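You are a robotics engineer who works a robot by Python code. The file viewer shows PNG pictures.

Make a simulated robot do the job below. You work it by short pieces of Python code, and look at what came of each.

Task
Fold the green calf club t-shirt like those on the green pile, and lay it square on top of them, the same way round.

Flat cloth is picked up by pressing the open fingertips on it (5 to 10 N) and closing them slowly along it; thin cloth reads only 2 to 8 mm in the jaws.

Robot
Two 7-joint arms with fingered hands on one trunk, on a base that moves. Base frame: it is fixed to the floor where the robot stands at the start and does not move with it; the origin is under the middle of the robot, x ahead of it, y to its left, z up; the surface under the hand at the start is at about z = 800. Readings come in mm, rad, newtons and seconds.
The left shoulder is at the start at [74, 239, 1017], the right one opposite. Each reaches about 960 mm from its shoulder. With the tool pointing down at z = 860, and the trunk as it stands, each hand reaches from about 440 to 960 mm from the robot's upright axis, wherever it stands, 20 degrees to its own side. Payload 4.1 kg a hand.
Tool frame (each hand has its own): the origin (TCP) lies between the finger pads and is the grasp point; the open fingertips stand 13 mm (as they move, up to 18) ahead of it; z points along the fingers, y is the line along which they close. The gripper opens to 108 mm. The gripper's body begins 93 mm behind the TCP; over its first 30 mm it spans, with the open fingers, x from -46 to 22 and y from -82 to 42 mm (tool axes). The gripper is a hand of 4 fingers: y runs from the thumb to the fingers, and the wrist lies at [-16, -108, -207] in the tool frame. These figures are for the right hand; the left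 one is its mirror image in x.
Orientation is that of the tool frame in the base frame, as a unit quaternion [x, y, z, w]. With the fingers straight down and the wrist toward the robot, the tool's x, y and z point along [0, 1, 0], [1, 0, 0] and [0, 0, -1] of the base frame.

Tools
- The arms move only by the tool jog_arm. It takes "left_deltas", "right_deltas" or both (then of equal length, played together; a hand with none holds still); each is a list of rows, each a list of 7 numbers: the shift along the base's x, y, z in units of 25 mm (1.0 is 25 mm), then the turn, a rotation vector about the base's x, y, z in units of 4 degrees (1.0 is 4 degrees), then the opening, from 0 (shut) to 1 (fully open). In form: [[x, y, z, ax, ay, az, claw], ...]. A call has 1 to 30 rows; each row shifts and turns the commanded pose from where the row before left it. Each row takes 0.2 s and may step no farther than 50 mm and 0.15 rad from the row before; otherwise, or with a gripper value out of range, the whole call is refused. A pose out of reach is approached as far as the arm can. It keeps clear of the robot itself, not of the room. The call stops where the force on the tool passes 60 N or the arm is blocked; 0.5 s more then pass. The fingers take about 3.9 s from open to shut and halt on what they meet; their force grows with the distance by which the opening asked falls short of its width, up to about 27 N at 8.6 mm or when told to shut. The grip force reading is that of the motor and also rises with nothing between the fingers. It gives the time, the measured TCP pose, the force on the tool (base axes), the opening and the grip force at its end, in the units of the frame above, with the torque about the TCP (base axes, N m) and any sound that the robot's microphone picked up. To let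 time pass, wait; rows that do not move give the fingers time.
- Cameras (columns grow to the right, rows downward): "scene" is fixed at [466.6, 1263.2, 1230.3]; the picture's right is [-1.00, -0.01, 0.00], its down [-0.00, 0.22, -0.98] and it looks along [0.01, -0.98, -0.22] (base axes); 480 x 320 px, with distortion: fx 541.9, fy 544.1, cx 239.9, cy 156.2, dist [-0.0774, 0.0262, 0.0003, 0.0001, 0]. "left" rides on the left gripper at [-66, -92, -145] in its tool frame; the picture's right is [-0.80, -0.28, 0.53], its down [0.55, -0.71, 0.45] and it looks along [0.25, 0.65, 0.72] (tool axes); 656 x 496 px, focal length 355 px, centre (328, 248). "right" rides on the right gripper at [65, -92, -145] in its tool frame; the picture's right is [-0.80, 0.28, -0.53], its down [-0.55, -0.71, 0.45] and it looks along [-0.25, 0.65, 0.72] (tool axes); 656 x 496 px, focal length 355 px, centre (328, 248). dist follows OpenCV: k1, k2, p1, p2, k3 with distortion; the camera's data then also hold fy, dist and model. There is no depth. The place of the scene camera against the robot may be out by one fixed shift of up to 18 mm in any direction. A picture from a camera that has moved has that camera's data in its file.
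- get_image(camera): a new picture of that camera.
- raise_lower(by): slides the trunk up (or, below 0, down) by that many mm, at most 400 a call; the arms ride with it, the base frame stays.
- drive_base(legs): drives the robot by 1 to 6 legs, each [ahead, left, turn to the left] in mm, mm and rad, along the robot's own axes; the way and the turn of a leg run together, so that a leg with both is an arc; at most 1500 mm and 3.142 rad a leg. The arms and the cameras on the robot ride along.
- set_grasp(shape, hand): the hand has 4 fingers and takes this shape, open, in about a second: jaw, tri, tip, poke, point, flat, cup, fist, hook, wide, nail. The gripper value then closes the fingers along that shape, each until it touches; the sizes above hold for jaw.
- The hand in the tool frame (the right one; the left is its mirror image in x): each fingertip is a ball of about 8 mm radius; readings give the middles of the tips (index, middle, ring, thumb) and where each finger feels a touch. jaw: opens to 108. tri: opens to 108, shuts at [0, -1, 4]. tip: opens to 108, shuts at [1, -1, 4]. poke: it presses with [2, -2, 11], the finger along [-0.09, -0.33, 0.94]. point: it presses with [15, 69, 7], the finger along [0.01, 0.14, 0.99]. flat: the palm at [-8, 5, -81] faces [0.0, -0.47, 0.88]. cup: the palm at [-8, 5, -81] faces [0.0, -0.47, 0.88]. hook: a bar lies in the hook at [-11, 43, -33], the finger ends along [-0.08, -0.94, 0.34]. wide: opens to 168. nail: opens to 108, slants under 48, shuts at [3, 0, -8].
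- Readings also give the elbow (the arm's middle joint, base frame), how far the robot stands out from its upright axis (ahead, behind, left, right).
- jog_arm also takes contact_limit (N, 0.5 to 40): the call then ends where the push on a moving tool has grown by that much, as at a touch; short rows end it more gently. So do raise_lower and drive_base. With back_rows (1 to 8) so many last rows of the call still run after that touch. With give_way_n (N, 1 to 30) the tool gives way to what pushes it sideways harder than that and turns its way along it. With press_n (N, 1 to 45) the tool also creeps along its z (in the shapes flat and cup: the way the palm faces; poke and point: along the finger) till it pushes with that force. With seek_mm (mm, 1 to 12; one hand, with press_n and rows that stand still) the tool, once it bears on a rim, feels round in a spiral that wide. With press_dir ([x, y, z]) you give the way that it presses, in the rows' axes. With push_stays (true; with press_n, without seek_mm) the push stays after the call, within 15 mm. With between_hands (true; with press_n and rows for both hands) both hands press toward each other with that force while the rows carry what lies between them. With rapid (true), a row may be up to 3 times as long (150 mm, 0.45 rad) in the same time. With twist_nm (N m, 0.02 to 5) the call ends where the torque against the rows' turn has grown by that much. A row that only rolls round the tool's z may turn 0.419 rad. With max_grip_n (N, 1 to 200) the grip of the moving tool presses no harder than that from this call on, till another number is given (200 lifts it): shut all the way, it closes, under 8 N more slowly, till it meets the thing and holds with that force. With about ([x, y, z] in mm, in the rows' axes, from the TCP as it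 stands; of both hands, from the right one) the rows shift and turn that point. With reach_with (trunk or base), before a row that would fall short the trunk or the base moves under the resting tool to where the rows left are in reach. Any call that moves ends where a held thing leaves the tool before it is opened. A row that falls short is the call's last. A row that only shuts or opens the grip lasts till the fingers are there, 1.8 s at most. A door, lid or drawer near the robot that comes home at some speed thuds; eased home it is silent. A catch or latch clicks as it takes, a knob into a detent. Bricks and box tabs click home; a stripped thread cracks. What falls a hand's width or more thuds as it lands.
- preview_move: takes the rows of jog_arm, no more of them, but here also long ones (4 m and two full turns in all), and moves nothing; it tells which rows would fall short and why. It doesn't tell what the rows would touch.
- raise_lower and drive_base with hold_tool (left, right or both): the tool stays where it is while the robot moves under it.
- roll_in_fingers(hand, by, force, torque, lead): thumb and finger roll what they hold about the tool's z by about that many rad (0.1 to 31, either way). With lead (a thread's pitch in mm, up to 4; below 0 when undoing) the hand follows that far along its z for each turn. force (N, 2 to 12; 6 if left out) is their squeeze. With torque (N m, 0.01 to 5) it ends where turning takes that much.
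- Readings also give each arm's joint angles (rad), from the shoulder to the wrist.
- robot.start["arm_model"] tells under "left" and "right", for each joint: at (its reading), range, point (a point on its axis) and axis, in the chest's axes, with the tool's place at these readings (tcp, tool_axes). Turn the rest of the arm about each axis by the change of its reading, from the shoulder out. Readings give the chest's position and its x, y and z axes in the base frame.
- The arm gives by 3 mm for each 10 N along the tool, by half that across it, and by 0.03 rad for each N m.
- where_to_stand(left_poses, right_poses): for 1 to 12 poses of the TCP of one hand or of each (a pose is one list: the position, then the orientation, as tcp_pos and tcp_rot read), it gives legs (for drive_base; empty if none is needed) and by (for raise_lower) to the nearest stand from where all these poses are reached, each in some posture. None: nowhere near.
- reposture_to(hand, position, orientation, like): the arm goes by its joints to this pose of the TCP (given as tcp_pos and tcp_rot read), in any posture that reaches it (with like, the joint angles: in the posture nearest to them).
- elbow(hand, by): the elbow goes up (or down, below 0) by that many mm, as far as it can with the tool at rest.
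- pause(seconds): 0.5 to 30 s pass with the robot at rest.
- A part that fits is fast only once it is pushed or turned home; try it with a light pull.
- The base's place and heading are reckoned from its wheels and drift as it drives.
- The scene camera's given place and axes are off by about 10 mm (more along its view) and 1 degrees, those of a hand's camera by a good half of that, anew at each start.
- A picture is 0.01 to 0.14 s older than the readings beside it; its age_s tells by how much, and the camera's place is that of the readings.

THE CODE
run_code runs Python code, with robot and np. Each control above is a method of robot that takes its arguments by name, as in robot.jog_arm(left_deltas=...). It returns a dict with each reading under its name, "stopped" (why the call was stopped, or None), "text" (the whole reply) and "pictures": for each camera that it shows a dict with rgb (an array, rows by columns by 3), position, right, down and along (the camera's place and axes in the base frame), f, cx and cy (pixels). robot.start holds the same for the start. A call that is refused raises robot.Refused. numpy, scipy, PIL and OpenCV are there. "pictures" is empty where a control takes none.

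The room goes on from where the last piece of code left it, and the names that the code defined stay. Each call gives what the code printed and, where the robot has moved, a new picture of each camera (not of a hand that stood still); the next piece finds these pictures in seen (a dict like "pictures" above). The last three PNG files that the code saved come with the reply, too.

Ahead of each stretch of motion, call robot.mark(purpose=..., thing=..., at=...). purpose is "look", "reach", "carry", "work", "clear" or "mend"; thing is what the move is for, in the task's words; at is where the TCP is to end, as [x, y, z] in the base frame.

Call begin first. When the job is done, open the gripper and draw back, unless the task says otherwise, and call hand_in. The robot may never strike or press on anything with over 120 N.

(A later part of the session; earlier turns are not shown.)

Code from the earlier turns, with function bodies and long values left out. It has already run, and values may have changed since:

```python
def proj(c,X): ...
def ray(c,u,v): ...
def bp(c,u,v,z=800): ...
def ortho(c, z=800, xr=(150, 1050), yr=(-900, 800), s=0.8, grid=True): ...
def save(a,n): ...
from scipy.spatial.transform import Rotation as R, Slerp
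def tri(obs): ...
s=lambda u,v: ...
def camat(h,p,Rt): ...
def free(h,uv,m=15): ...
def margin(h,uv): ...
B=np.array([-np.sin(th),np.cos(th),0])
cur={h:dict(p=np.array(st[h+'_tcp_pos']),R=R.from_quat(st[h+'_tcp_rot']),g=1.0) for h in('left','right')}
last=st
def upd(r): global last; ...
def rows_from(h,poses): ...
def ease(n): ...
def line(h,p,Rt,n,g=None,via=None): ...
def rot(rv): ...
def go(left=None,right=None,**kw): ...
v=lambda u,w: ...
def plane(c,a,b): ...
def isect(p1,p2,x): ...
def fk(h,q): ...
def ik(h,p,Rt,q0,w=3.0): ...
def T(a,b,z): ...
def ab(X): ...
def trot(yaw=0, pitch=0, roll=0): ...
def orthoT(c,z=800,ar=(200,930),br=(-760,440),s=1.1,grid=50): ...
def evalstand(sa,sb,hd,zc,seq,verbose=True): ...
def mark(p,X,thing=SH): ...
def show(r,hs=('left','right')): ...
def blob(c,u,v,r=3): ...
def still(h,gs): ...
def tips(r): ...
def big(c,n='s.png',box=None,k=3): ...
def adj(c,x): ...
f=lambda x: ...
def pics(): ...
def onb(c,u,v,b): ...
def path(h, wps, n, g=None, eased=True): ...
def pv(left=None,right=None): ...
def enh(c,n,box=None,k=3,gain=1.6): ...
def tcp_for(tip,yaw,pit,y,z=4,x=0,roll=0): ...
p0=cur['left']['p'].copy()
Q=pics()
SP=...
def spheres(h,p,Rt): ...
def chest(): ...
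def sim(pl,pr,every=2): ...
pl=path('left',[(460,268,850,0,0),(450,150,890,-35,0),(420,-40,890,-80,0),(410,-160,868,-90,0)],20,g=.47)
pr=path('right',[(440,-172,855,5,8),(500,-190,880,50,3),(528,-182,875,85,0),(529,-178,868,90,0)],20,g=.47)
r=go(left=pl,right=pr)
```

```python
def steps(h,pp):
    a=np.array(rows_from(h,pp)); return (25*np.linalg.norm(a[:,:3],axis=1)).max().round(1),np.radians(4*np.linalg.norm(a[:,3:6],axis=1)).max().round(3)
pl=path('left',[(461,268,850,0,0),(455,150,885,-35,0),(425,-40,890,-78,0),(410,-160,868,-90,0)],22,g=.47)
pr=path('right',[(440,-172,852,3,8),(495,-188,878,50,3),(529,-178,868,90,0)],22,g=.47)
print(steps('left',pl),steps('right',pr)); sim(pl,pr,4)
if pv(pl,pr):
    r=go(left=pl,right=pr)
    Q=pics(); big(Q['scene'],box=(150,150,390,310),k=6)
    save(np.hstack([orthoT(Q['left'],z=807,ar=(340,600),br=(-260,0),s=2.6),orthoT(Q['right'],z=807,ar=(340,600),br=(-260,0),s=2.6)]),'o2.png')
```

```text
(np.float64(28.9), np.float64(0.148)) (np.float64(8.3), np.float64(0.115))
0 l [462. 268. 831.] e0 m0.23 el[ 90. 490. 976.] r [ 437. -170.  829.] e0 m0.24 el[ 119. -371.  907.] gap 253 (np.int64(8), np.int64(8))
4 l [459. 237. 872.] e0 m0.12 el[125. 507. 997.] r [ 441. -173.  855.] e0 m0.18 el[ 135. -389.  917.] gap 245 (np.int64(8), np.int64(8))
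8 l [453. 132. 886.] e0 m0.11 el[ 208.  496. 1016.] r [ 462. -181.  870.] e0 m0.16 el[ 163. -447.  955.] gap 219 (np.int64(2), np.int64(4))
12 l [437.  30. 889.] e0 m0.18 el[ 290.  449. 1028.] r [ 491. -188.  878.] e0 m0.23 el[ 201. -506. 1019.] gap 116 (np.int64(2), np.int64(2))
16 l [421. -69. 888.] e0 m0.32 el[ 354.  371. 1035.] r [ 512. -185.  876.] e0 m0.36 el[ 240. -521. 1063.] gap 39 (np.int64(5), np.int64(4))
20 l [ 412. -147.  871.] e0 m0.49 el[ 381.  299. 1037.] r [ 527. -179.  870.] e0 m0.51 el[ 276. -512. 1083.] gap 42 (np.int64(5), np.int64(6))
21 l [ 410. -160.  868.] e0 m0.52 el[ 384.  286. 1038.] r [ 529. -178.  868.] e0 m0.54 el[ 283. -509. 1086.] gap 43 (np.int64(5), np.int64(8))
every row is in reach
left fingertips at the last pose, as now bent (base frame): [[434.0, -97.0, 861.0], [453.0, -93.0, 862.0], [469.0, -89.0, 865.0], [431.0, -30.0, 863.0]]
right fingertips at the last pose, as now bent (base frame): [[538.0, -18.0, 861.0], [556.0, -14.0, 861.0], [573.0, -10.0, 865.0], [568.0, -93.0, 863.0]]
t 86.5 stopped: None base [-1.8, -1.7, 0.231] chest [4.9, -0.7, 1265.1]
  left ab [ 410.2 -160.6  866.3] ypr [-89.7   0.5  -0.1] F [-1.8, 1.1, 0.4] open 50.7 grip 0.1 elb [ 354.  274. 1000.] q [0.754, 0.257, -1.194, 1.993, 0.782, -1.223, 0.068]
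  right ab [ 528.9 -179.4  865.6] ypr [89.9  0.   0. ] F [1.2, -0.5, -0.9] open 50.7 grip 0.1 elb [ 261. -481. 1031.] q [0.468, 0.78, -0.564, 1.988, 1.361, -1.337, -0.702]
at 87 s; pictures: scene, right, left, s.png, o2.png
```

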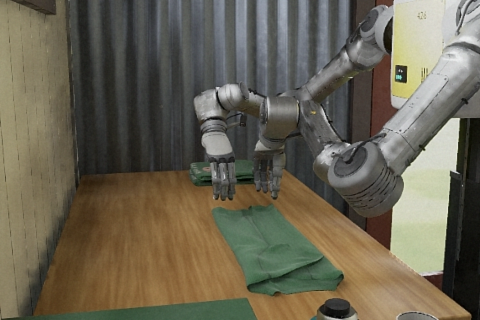

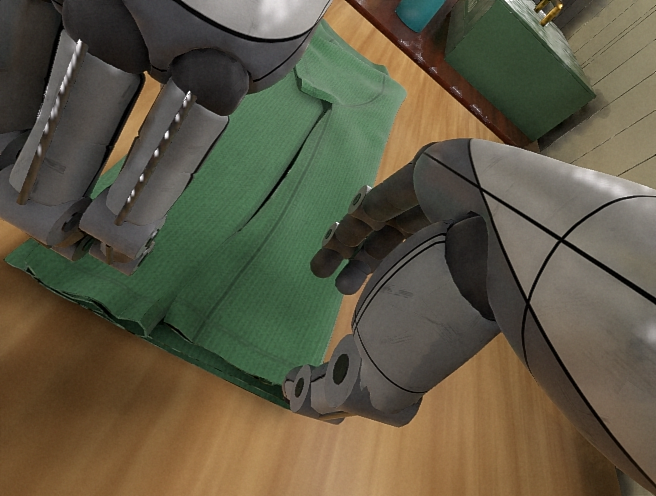

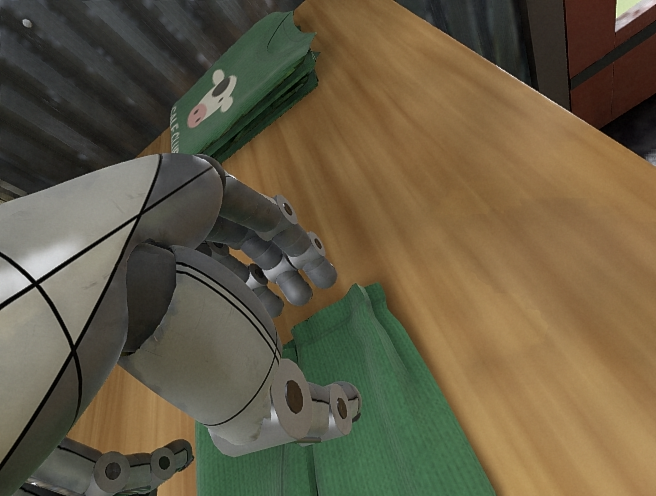

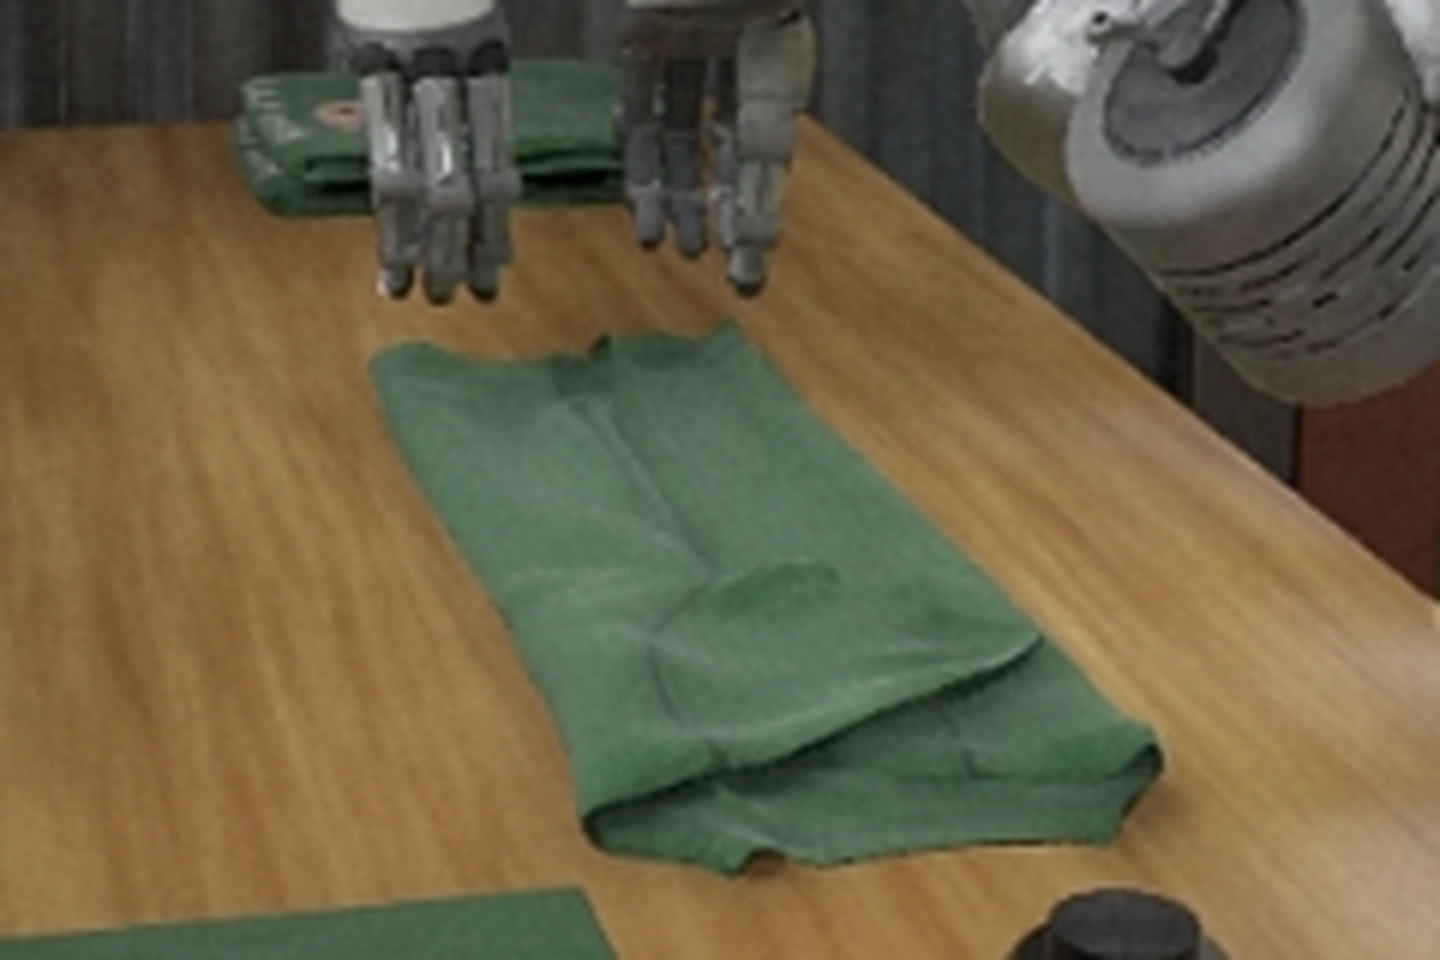

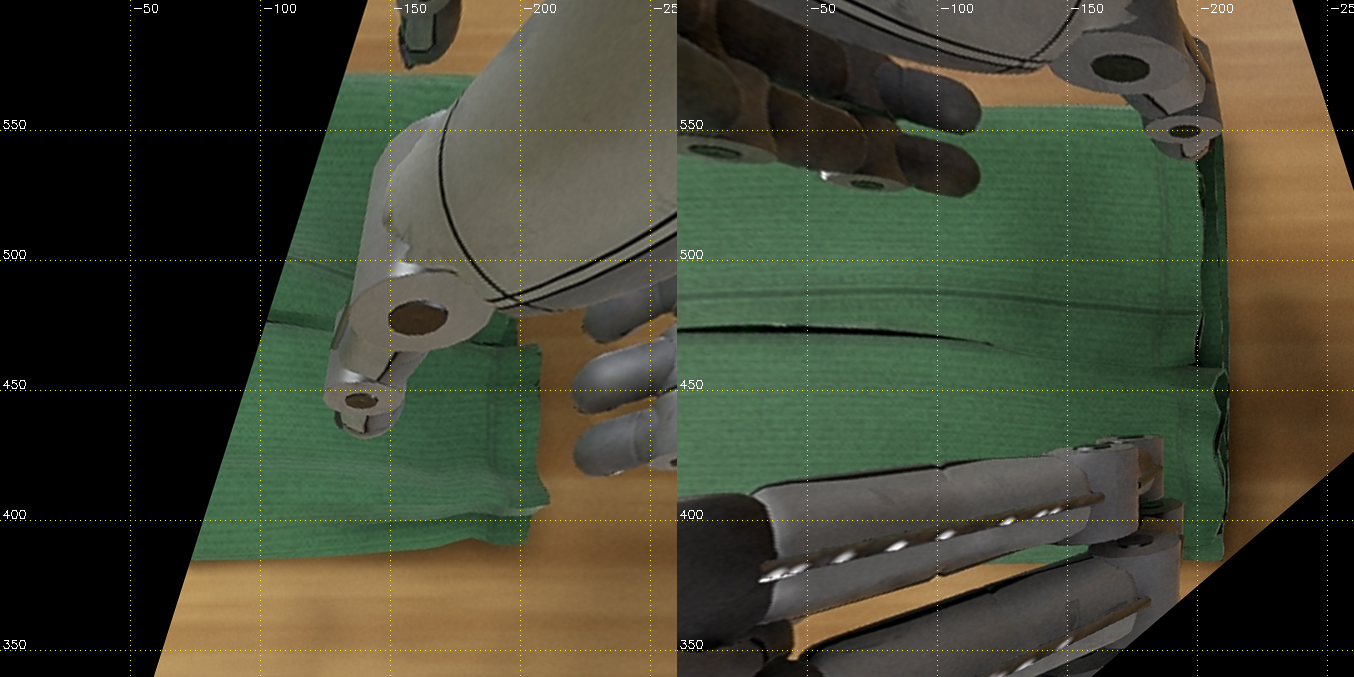

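```python
QH=Q
r=go(left=line('left',T(413,-180,824),trot(-90),4),right=line('right',T(533,-181,824),trot(90),4))
r=go(left=still('left',[.47]*6),right=still('right',[.47]*6),press_n=8)
gs=list(np.linspace(.47,0,11)[1:])+[0,0]
r=go(left=still('left',gs),right=still('right',gs),press_n=8); tips(r)
Q=pics(); enh(Q['left'],'l.png',box=(150,200,500,496),k=3); enh(Q['right'],'r.png',box=(0,150,456,496),k=3);big(Q['scene'],box=(150,150,390,310),k=6)
```

```text
t 87.8 stopped: None base [-1.8, -1.7, 0.231] chest [4.7, -0.7, 1265.2]
  left ab [ 411.9 -179.9  823.5] ypr [-90.3   0.1   0. ] F [0.2, -0.6, -0.4] open 50.7 grip 0.1 elb [342. 258. 987.] q [0.723, 0.208, -1.241, 1.866, 0.747, -1.131, 0.009]
  right ab [ 533.  -180.5  823.5] ypr [89.9  0.   0. ] F [0.4, 0.9, 0.3] open 50.7 grip 0.2 elb [ 255. -472. 1018.] q [0.443, 0.745, -0.6, 1.901, 1.326, -1.288, -0.782]
t 89.5 stopped: None base [-1.8, -1.7, 0.231] chest [3.4, -0.6, 1265.3]
  left ab [ 412.  -179.9  815.1] ypr [-90.3   0.2   0.3] F [-0.7, -0.2, 8.0] open 48.8 grip 0.0 elb [340. 257. 985.] q [0.716, 0.204, -1.25, 1.845, 0.74, -1.115, -0.003]
  right ab [ 533.4 -179.8  815.3] ypr [89.9 -0.6 -0.2] F [2.3, 1.5, 7.9] open 49.6 grip 0.0 elb [ 254. -469. 1014.] q [0.436, 0.737, -0.606, 1.88, 1.323, -1.272, -0.805]
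t 95.0 stopped: None base [-1.8, -1.7, 0.231] chest [3.0, -0.2, 1265.2]
  left ab [ 412.4 -179.7  812.7] ypr [-90.3  -0.1   0.2] F [0.1, 2.3, 8.4] open 9.1 grip 26.7 elb [339. 258. 984.] q [0.712, 0.206, -1.25, 1.84, 0.74, -1.105, -0.009]
  right ab [ 533.1 -179.2  814.4] ypr [89.9 -0.3 -0.2] F [1.0, 2.6, 9.2] open 7.8 grip 26.6 elb [ 254. -469. 1014.] q [0.438, 0.737, -0.607, 1.88, 1.321, -1.272, -0.805]
   left_mean force [-0.39, 1.67, 7.49]
   left_fingertips [[-11.1, 12.3, 4.4], [8.8, 13.2, 3.8], [28.0, 8.9, 0.5], [-1.7, -5.0, -0.2]]
   left_touch [[-6.6, 13.4, 13.4], [13.3, 11.3, 13.5], None, None]
   right_mean force [0.91, 2.49, 7.76]
   right_fingertips [[9.1, 11.3, 3.6], [-9.9, 10.9, 2.7], [-27.7, 7.7, -0.1], [2.1, -3.2, 0.3]]
at 95 s; pictures: scene, right, left, l.png, r.png, s.png
```

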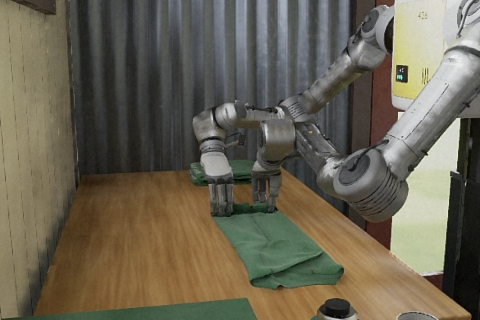

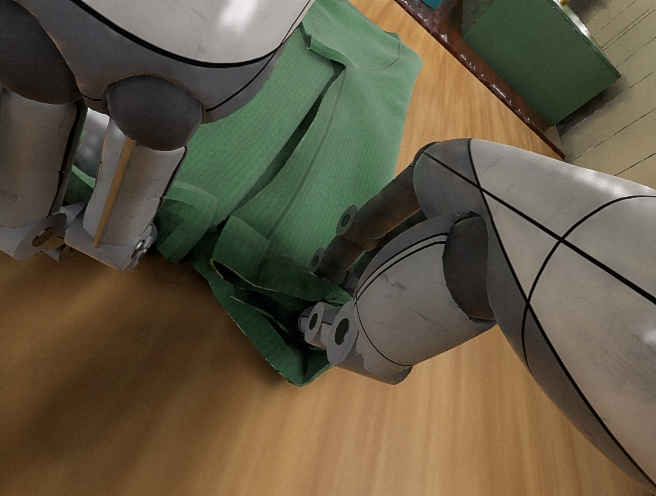

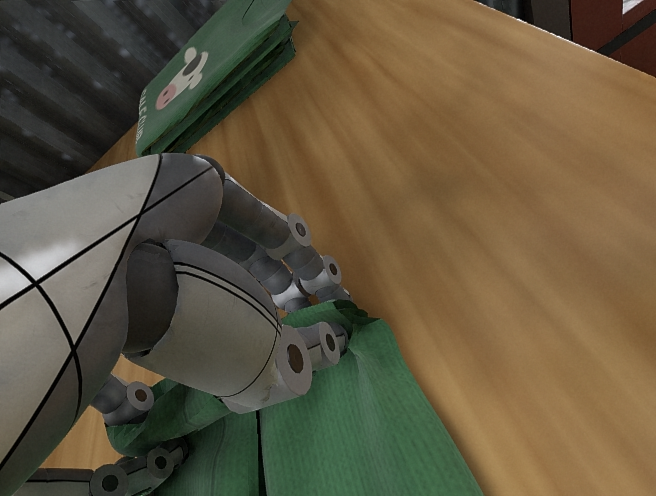

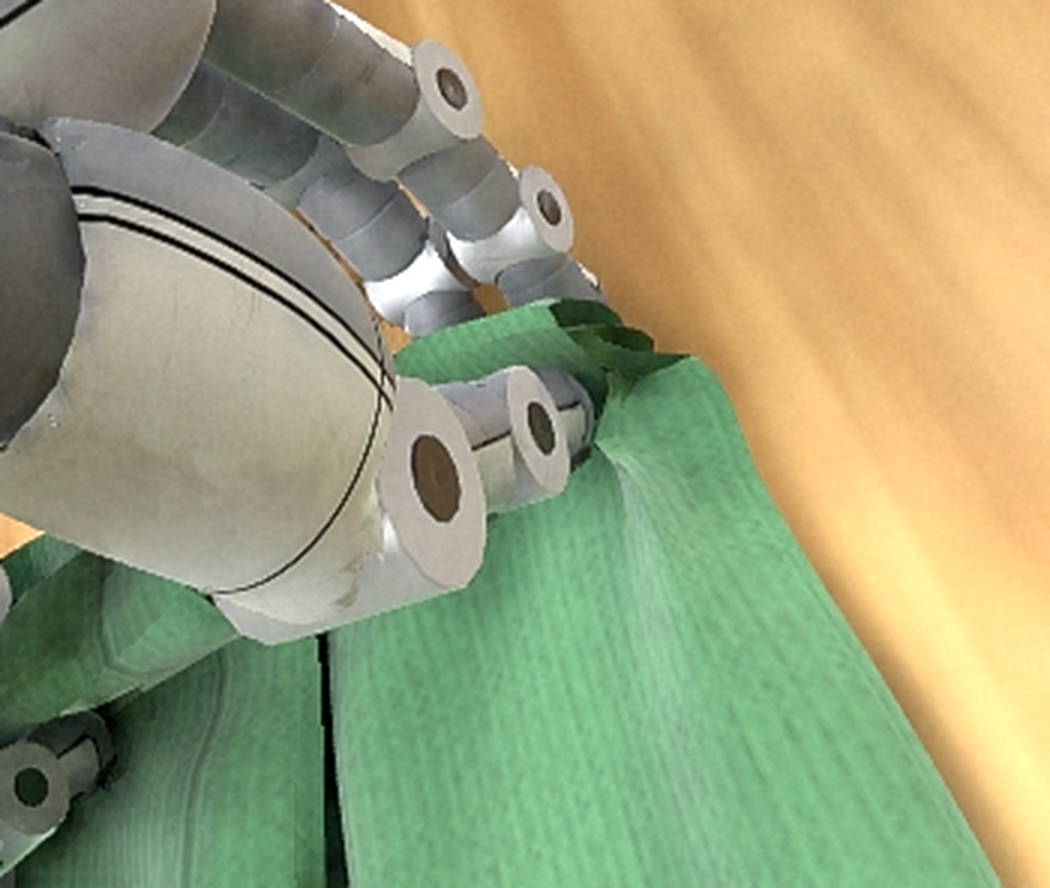

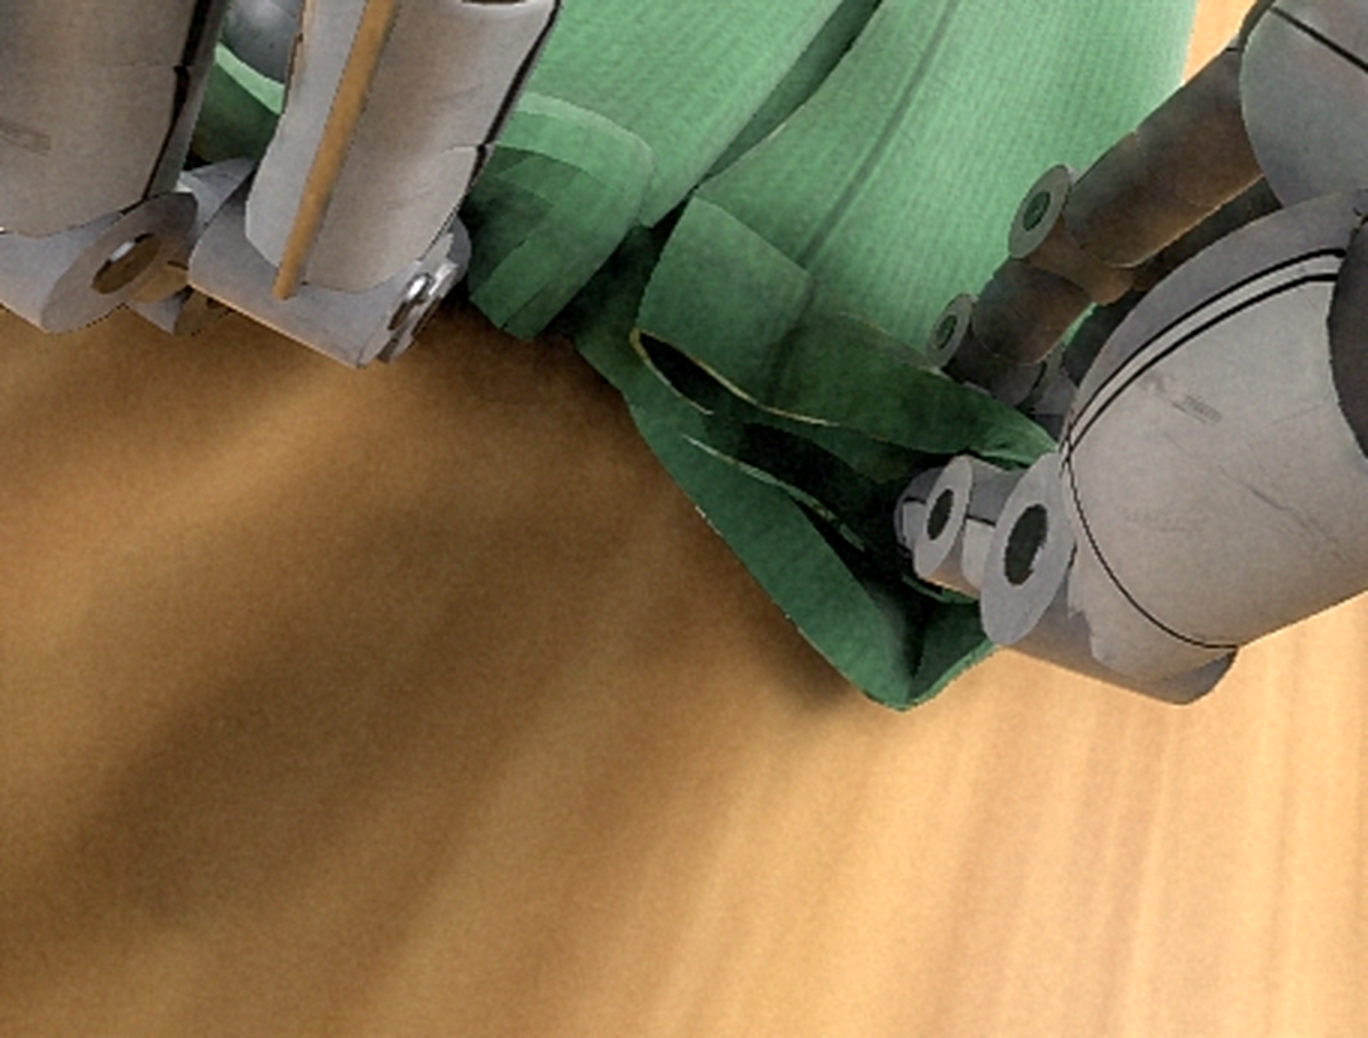

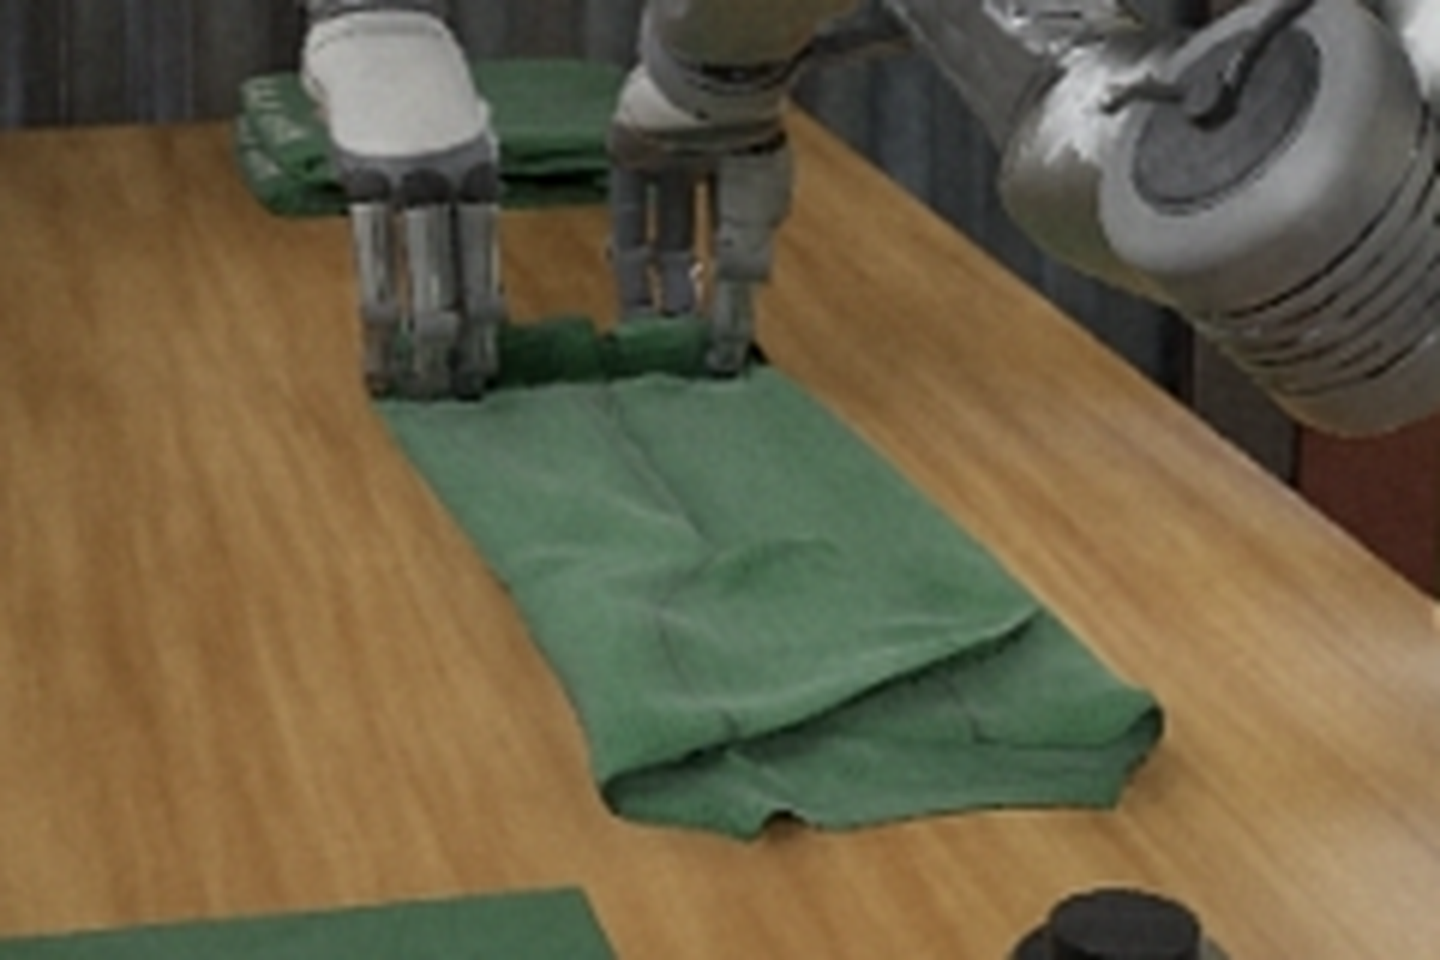

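```python
for uv in [(750,838),(1115,805),(603,790),(1163,715)]: print(ab(bp(Q['scene'],150+uv[0]/6-.4,150+uv[1]/6-.4,804)).round())
wp=[(-160,850,2),(-92,920,6),(-25,972,10),(35,982,12)]
pl=path('left',[(411,b,z,-90,-p*.5) for b,z,p in wp],14); pr=path('right',[(531,b,z,90,p) for b,z,p in wp],14)
sim(pl,pr,4)
if pv(pl,pr):
    mark('work',T(530,186,842))
    r=go(left=pl,right=pr); tips(r)
    Q=pics(); big(Q['scene'],box=(150,130,390,310),k=6)
```

```text
[509. 262. 804.]
[395. 263. 804.]
[544. 221. 804.]
[354. 201. 804.]
0 l [ 412. -175.  824.] e0 m0.63 el[344. 264. 991.] r [ 532. -174.  825.] e0 m0.62 el[ 262. -472. 1021.] gap 30 (np.int64(5), np.int64(8))
4 l [ 411. -127.  888.] e0 m0.42 el[ 365.  318. 1024.] r [ 531. -127.  888.] e0 m0.50 el[ 311. -465. 1057.] gap 28 (np.int64(5), np.int64(8))
8 l [411. -52. 957.] e0 m0.18 el[ 369.  400. 1074.] r [531. -52. 957.] e0 m0.46 el[ 382. -421. 1109.] gap 27 (np.int64(5), np.int64(8))
12 l [411.  22. 981.] e0 m0.07 el[ 338.  476. 1113.] r [531.  22. 981.] e0 m0.53 el[ 431. -361. 1153.] gap 26 (np.int64(5), np.int64(8))
13 l [411.  35. 982.] e0 m0.05 el[ 329.  489. 1119.] r [531.  35. 982.] e0 m0.55 el[ 437. -350. 1160.] gap 26 (np.int64(5), np.int64(8))
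every row is in reach
left fingertips at the last pose, as now bent (base frame): [[392.0, 116.0, 975.0], [405.0, 120.0, 974.0], [421.0, 129.0, 977.0], [390.0, 134.0, 975.0]]
right fingertips at the last pose, as now bent (base frame): [[499.0, 160.0, 972.0], [517.0, 165.0, 973.0], [534.0, 166.0, 977.0], [508.0, 149.0, 979.0]]
t 102.8 stopped: None base [-1.8, -1.7, 0.231] chest [4.7, 1.8, 1265.0]
  left ab [411.3  36.2 977.5] ypr [-89.8  -6.   -0. ] F [-1.2, 1.0, 1.2] open 3.0 grip 27.5 elb [ 314.  475. 1074.] q [0.672, 0.815, -0.852, 2.468, 1.187, -1.173, -0.047]
  right ab [531.2  34.  978.3] ypr [90.1 12.4  0. ] F [-1.5, 1.1, -1.0] open 1.9 grip 27.1 elb [ 407. -315. 1074.] q [0.923, 0.401, -0.82, 1.962, 1.162, -1.611, -0.133]
   left_fingertips [[-2.6, 12.4, 4.3], [9.7, 9.4, 5.5], [28.5, 4.6, -0.2], [-0.8, -6.5, 2.1]]
   right_fingertips [[7.5, 12.1, 4.8], [-10.2, 8.9, 3.3], [-27.1, 5.2, -0.2], [3.5, -1.0, 1.7]]
at 103 s; pictures: scene, right, left, s.png
```

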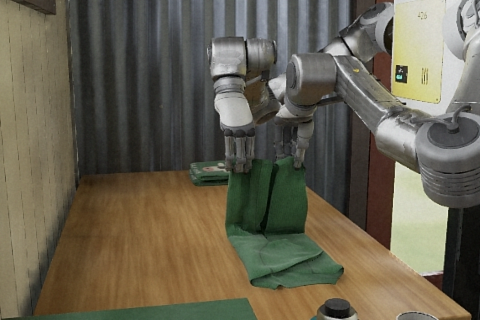

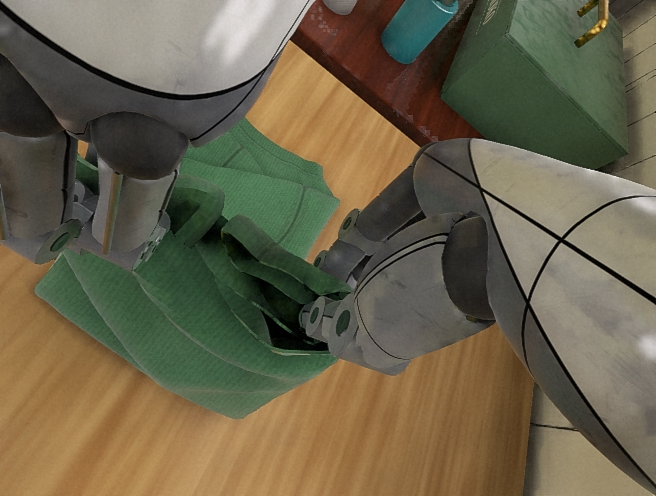

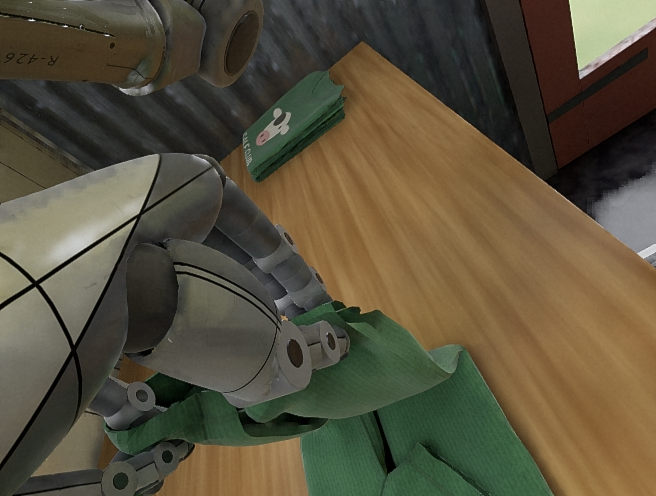

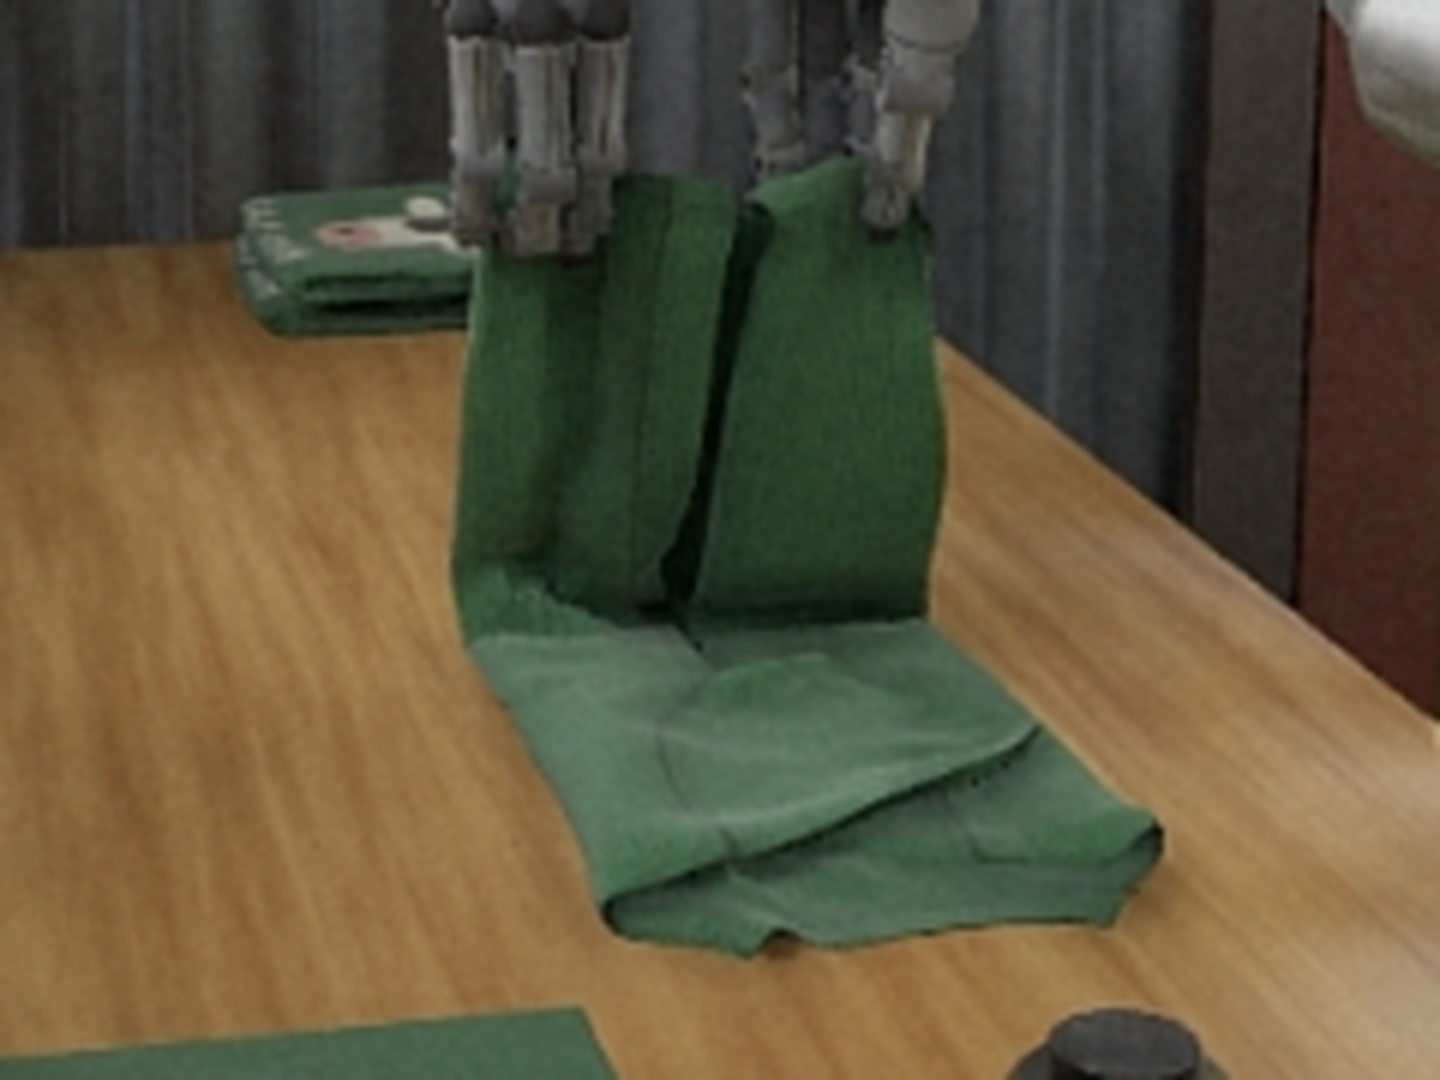

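```python
QT=Q
save(np.hstack([orthoT(Q['left'],z=810,ar=(320,600),br=(-40,300),s=2),orthoT(Q['right'],z=806,ar=(320,600),br=(-40,300),s=2)]),'o2.png')
for uv in [(750,957),(1115,925),(603,910),(1163,840),(466,645),(928,620),(452,570)]: print(ab(bp(Q['scene'],150+uv[0]/6-.4,130+uv[1]/6-.4,810)).round())
for u,v_ in [(245,117),(322,165),(340,203),(240,418),(35,290)]: print('R',ab(bp(Q['right'],u,v_,806)).round())
for u,v_ in [(462,346),(550,495),(302,440)]: print('L',ab(bp(Q['left'],u,v_,810)).round())
```

```text
[512. 274. 810.]
[400. 275. 810.]
[547. 234. 810.]
[361. 218. 810.]
[545.  -2. 810.]
[369.   5. 810.]
[535. -88. 810.]
R [408. 244. 806.]
R [510. 256. 806.]
R [552. 226. 806.]
R [561. -23. 806.]
R [373.  -8. 806.]
L [376.   4. 810.]
L [375. 114. 810.]
L [552.  12. 810.]
at 103 s; pictures: o2.png
```

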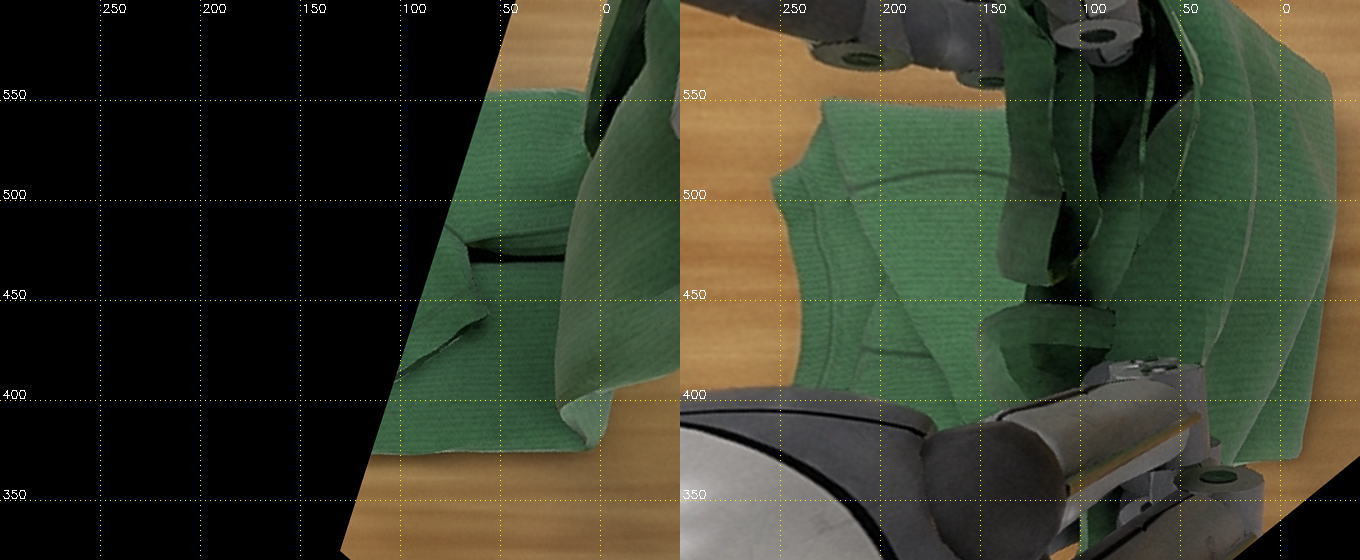

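```python
pl=path('left',[(406,100,942,-90,-10),(399,150,885,-90,-15),(395,173,846,-90,-20)],12); pr=path('right',[(526,100,942,90,16),(518,153,885,90,21),(514,178,846,90,25)],12)
sim(pl,pr,3)
if pv(pl,pr):
    mark('work',T(514,178,846))
    r=go(left=pl,right=pr); tips(r)
    Q=pics(); big(Q['scene'],box=(150,130,390,310),k=6)
    save(np.hstack([orthoT(Q['left'],z=815,ar=(320,600),br=(-40,300),s=2),orthoT(Q['right'],z=812,ar=(320,600),br=(-40,300),s=2)]),'o2.png')
```

```text
0 l [411.  46. 974.] e0 m0.05 el[ 305.  486. 1077.] r [531.  44. 974.] e0 m0.46 el[ 417. -314. 1088.] gap 28 (np.int64(5), np.int64(8))
3 l [407.  89. 950.] e0 m0.06 el[ 259.  526. 1085.] r [527.  88. 951.] e0 m0.60 el[ 438. -284. 1119.] gap 27 (np.int64(5), np.int64(8))
6 l [402. 132. 909.] e0 m0.12 el[ 206.  554. 1090.] r [521. 133. 910.] e0 m0.66 el[ 447. -234. 1132.] gap 26 (np.int64(5), np.int64(8))
9 l [397. 162. 866.] e0 m0.23 el[ 170.  564. 1085.] r [516. 166. 866.] e0 m0.54 el[ 445. -184. 1135.] gap 25 (np.int64(5), np.int64(8))
11 l [395. 173. 846.] e0 m0.30 el[ 155.  563. 1076.] r [514. 178. 846.] e0 m0.48 el[ 441. -160. 1137.] gap 25 (np.int64(5), np.int64(8))
every row is in reach
left fingertips at the last pose, as now bent (base frame): [[347.0, 244.0, 847.0], [358.0, 249.0, 845.0], [374.0, 259.0, 847.0], [344.0, 262.0, 842.0]]
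right fingertips at the last pose, as now bent (base frame): [[451.0, 296.0, 837.0], [469.0, 298.0, 840.0], [486.0, 300.0, 844.0], [458.0, 287.0, 846.0]]
t 106.5 stopped: None base [-1.8, -1.7, 0.231] chest [3.6, 3.7, 1265.1]
  left ab [394.6 173.1 846.3] ypr [-90.1 -20.1   0. ] F [-0.8, 2.7, 0.4] open 2.9 grip 27.0 elb [ 160.  569. 1087.] q [0.227, 1.103, -0.705, 2.231, 1.698, -0.777, -0.967]
  right ab [513.  179.1 845.7] ypr [90.4 25.2  0.3] F [0.5, 1.0, -0.8] open 1.9 grip 26.9 elb [ 398. -150. 1064.] q [1.014, -0.009, -1.148, 1.401, 0.949, -1.48, -0.122]
   left_fingertips [[-2.6, 12.4, 4.3], [9.7, 9.4, 5.5], [28.5, 4.6, -0.2], [-1.8, -5.4, 2.2]]
   right_fingertips [[7.5, 12.1, 4.8], [-10.2, 8.9, 3.3], [-27.1, 5.2, -0.2], [3.5, -1.0, 1.7]]
at 107 s; pictures: scene, right, left, s.png, o2.png
```

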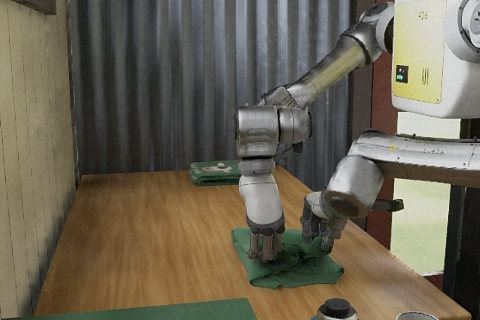

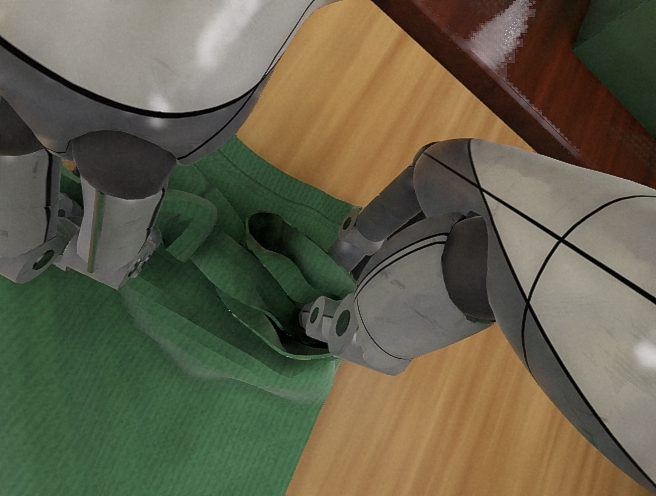

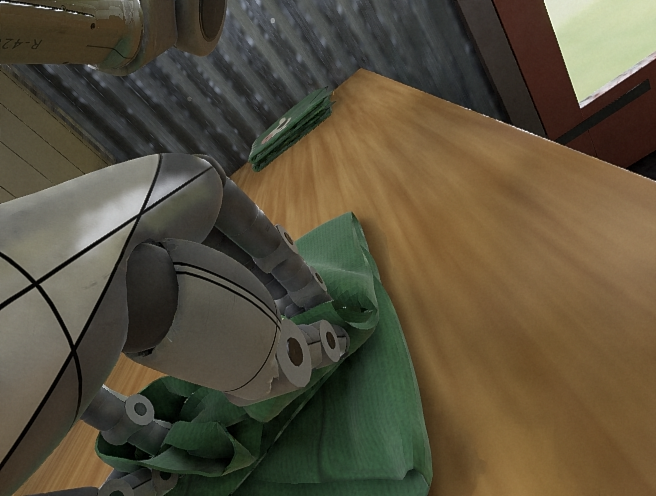

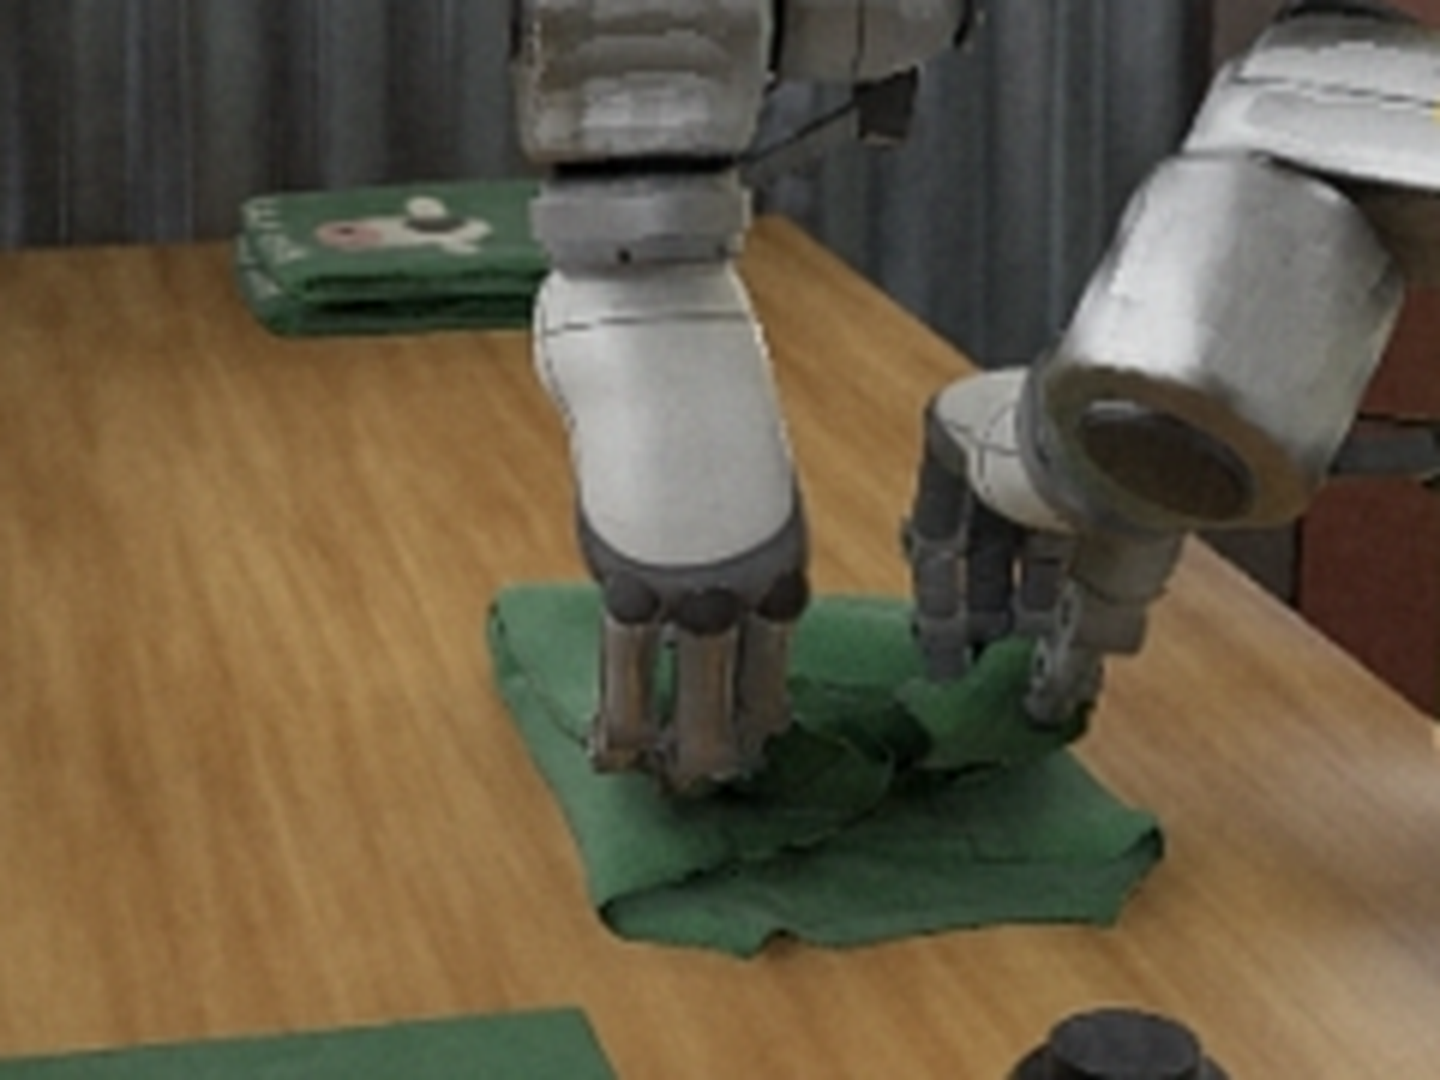

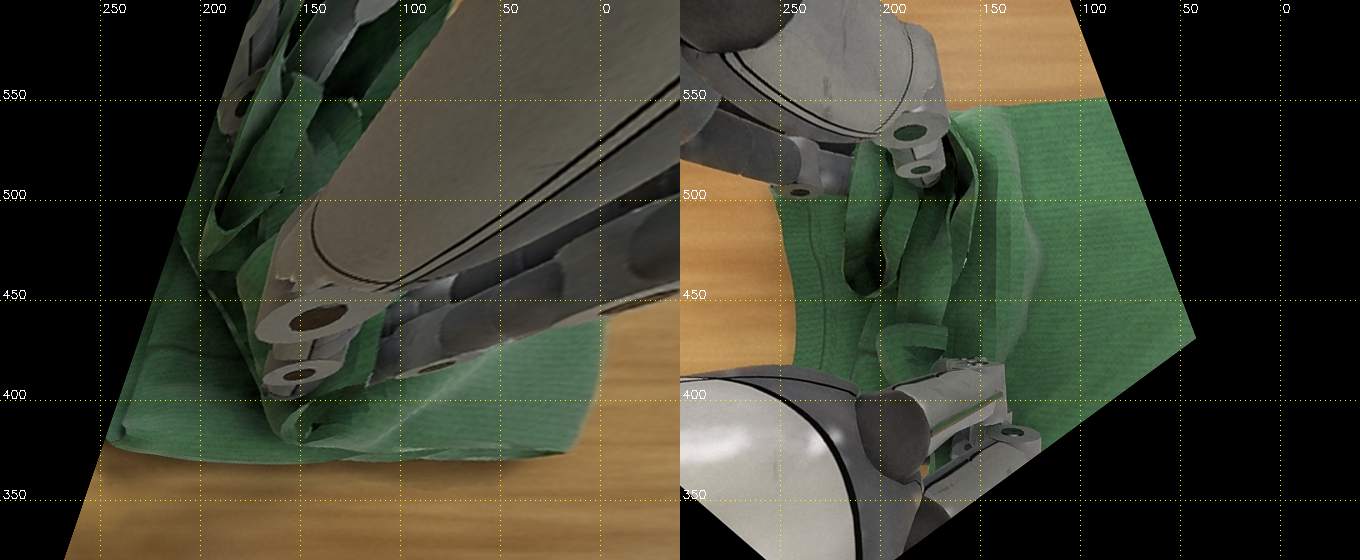

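```python
mark('clear',T(510,215,890))
gs=[.1,.22,.34,.45,.5,.55,.55,.55,.55,.55]
pl=path('left',[(395,176,848,-90,-20)],4,g=gs[:4]); pr=path('right',[(514,182,848,90,25)],4,g=gs[:4])
sv={h:dict(cur[h]) for h in cur}
for h,pp in(('left',pl),('right',pr)): cur[h]['p'],cur[h]['R']=pp[-1][:2]
pl+=path('left',[(395,197,864,-90,-15),(393,215,890,-90,-8)],6,g=gs[4:]); pr+=path('right',[(514,200,860,90,22),(514,215,892,90,15)],6,g=gs[4:])
for h in cur: cur[h].update(sv[h])
sim(pl,pr,3)
if pv(pl,pr):
    r=go(left=pl,right=pr)
    Q=pics(); big(Q['scene'],box=(180,170,380,310),k=7)
    save(np.hstack([orthoT(Q['left'],z=822,ar=(320,600),br=(-40,300),s=2),orthoT(Q['right'],z=822,ar=(320,600),br=(-40,300),s=2)]),'o2.png')
```

```text
0 l [395. 174. 847.] e0 m0.30 el[ 161.  568. 1085.] r [513. 180. 846.] e0 m0.41 el[ 407. -150. 1075.] gap 25 (np.int64(5), np.int64(8))
3 l [395. 176. 848.] e0 m0.30 el[ 158.  568. 1083.] r [514. 182. 848.] e0 m0.44 el[ 423. -154. 1102.] gap 25 (np.int64(5), np.int64(8))
6 l [395. 199. 866.] e0 m0.23 el[ 160.  580. 1107.] r [514. 204. 865.] e0 m0.46 el[ 434. -152. 1125.] gap 24 (np.int64(5), np.int64(8))
9 l [393. 215. 890.] e0 m0.15 el[ 165.  588. 1129.] r [514. 215. 892.] e0 m0.51 el[ 444. -168. 1141.] gap 28 (np.int64(5), np.int64(8))
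every row is in reach
left fingertips at the last pose, as now bent (base frame): [[336.0, 285.0, 888.0], [347.0, 290.0, 886.0], [363.0, 299.0, 890.0], [332.0, 303.0, 887.0]]
right fingertips at the last pose, as now bent (base frame): [[443.0, 333.0, 885.0], [461.0, 334.0, 887.0], [479.0, 335.0, 891.0], [451.0, 323.0, 892.0]]
t 110.1 stopped: None base [-1.8, -1.7, 0.231] chest [3.6, 3.8, 1264.5]
  left ab [393.4 214.4 889.5] ypr [-90.   -8.1  -0.2] F [-1.2, 1.3, -0.1] open 57.8 grip 0.1 elb [ 170.  590. 1142.] q [0.304, 1.246, -0.698, 2.372, 1.555, -0.871, -0.702]
  right ab [514.7 214.8 892.2] ypr [89.8 15.1 -0.2] F [0.0, 0.5, 0.0] open 59.5 grip 0.1 elb [ 410. -158. 1078.] q [1.056, 0.023, -1.103, 1.489, 0.997, -1.379, -0.077]
at 110 s; pictures: scene, right, left, s.png, o2.png
```

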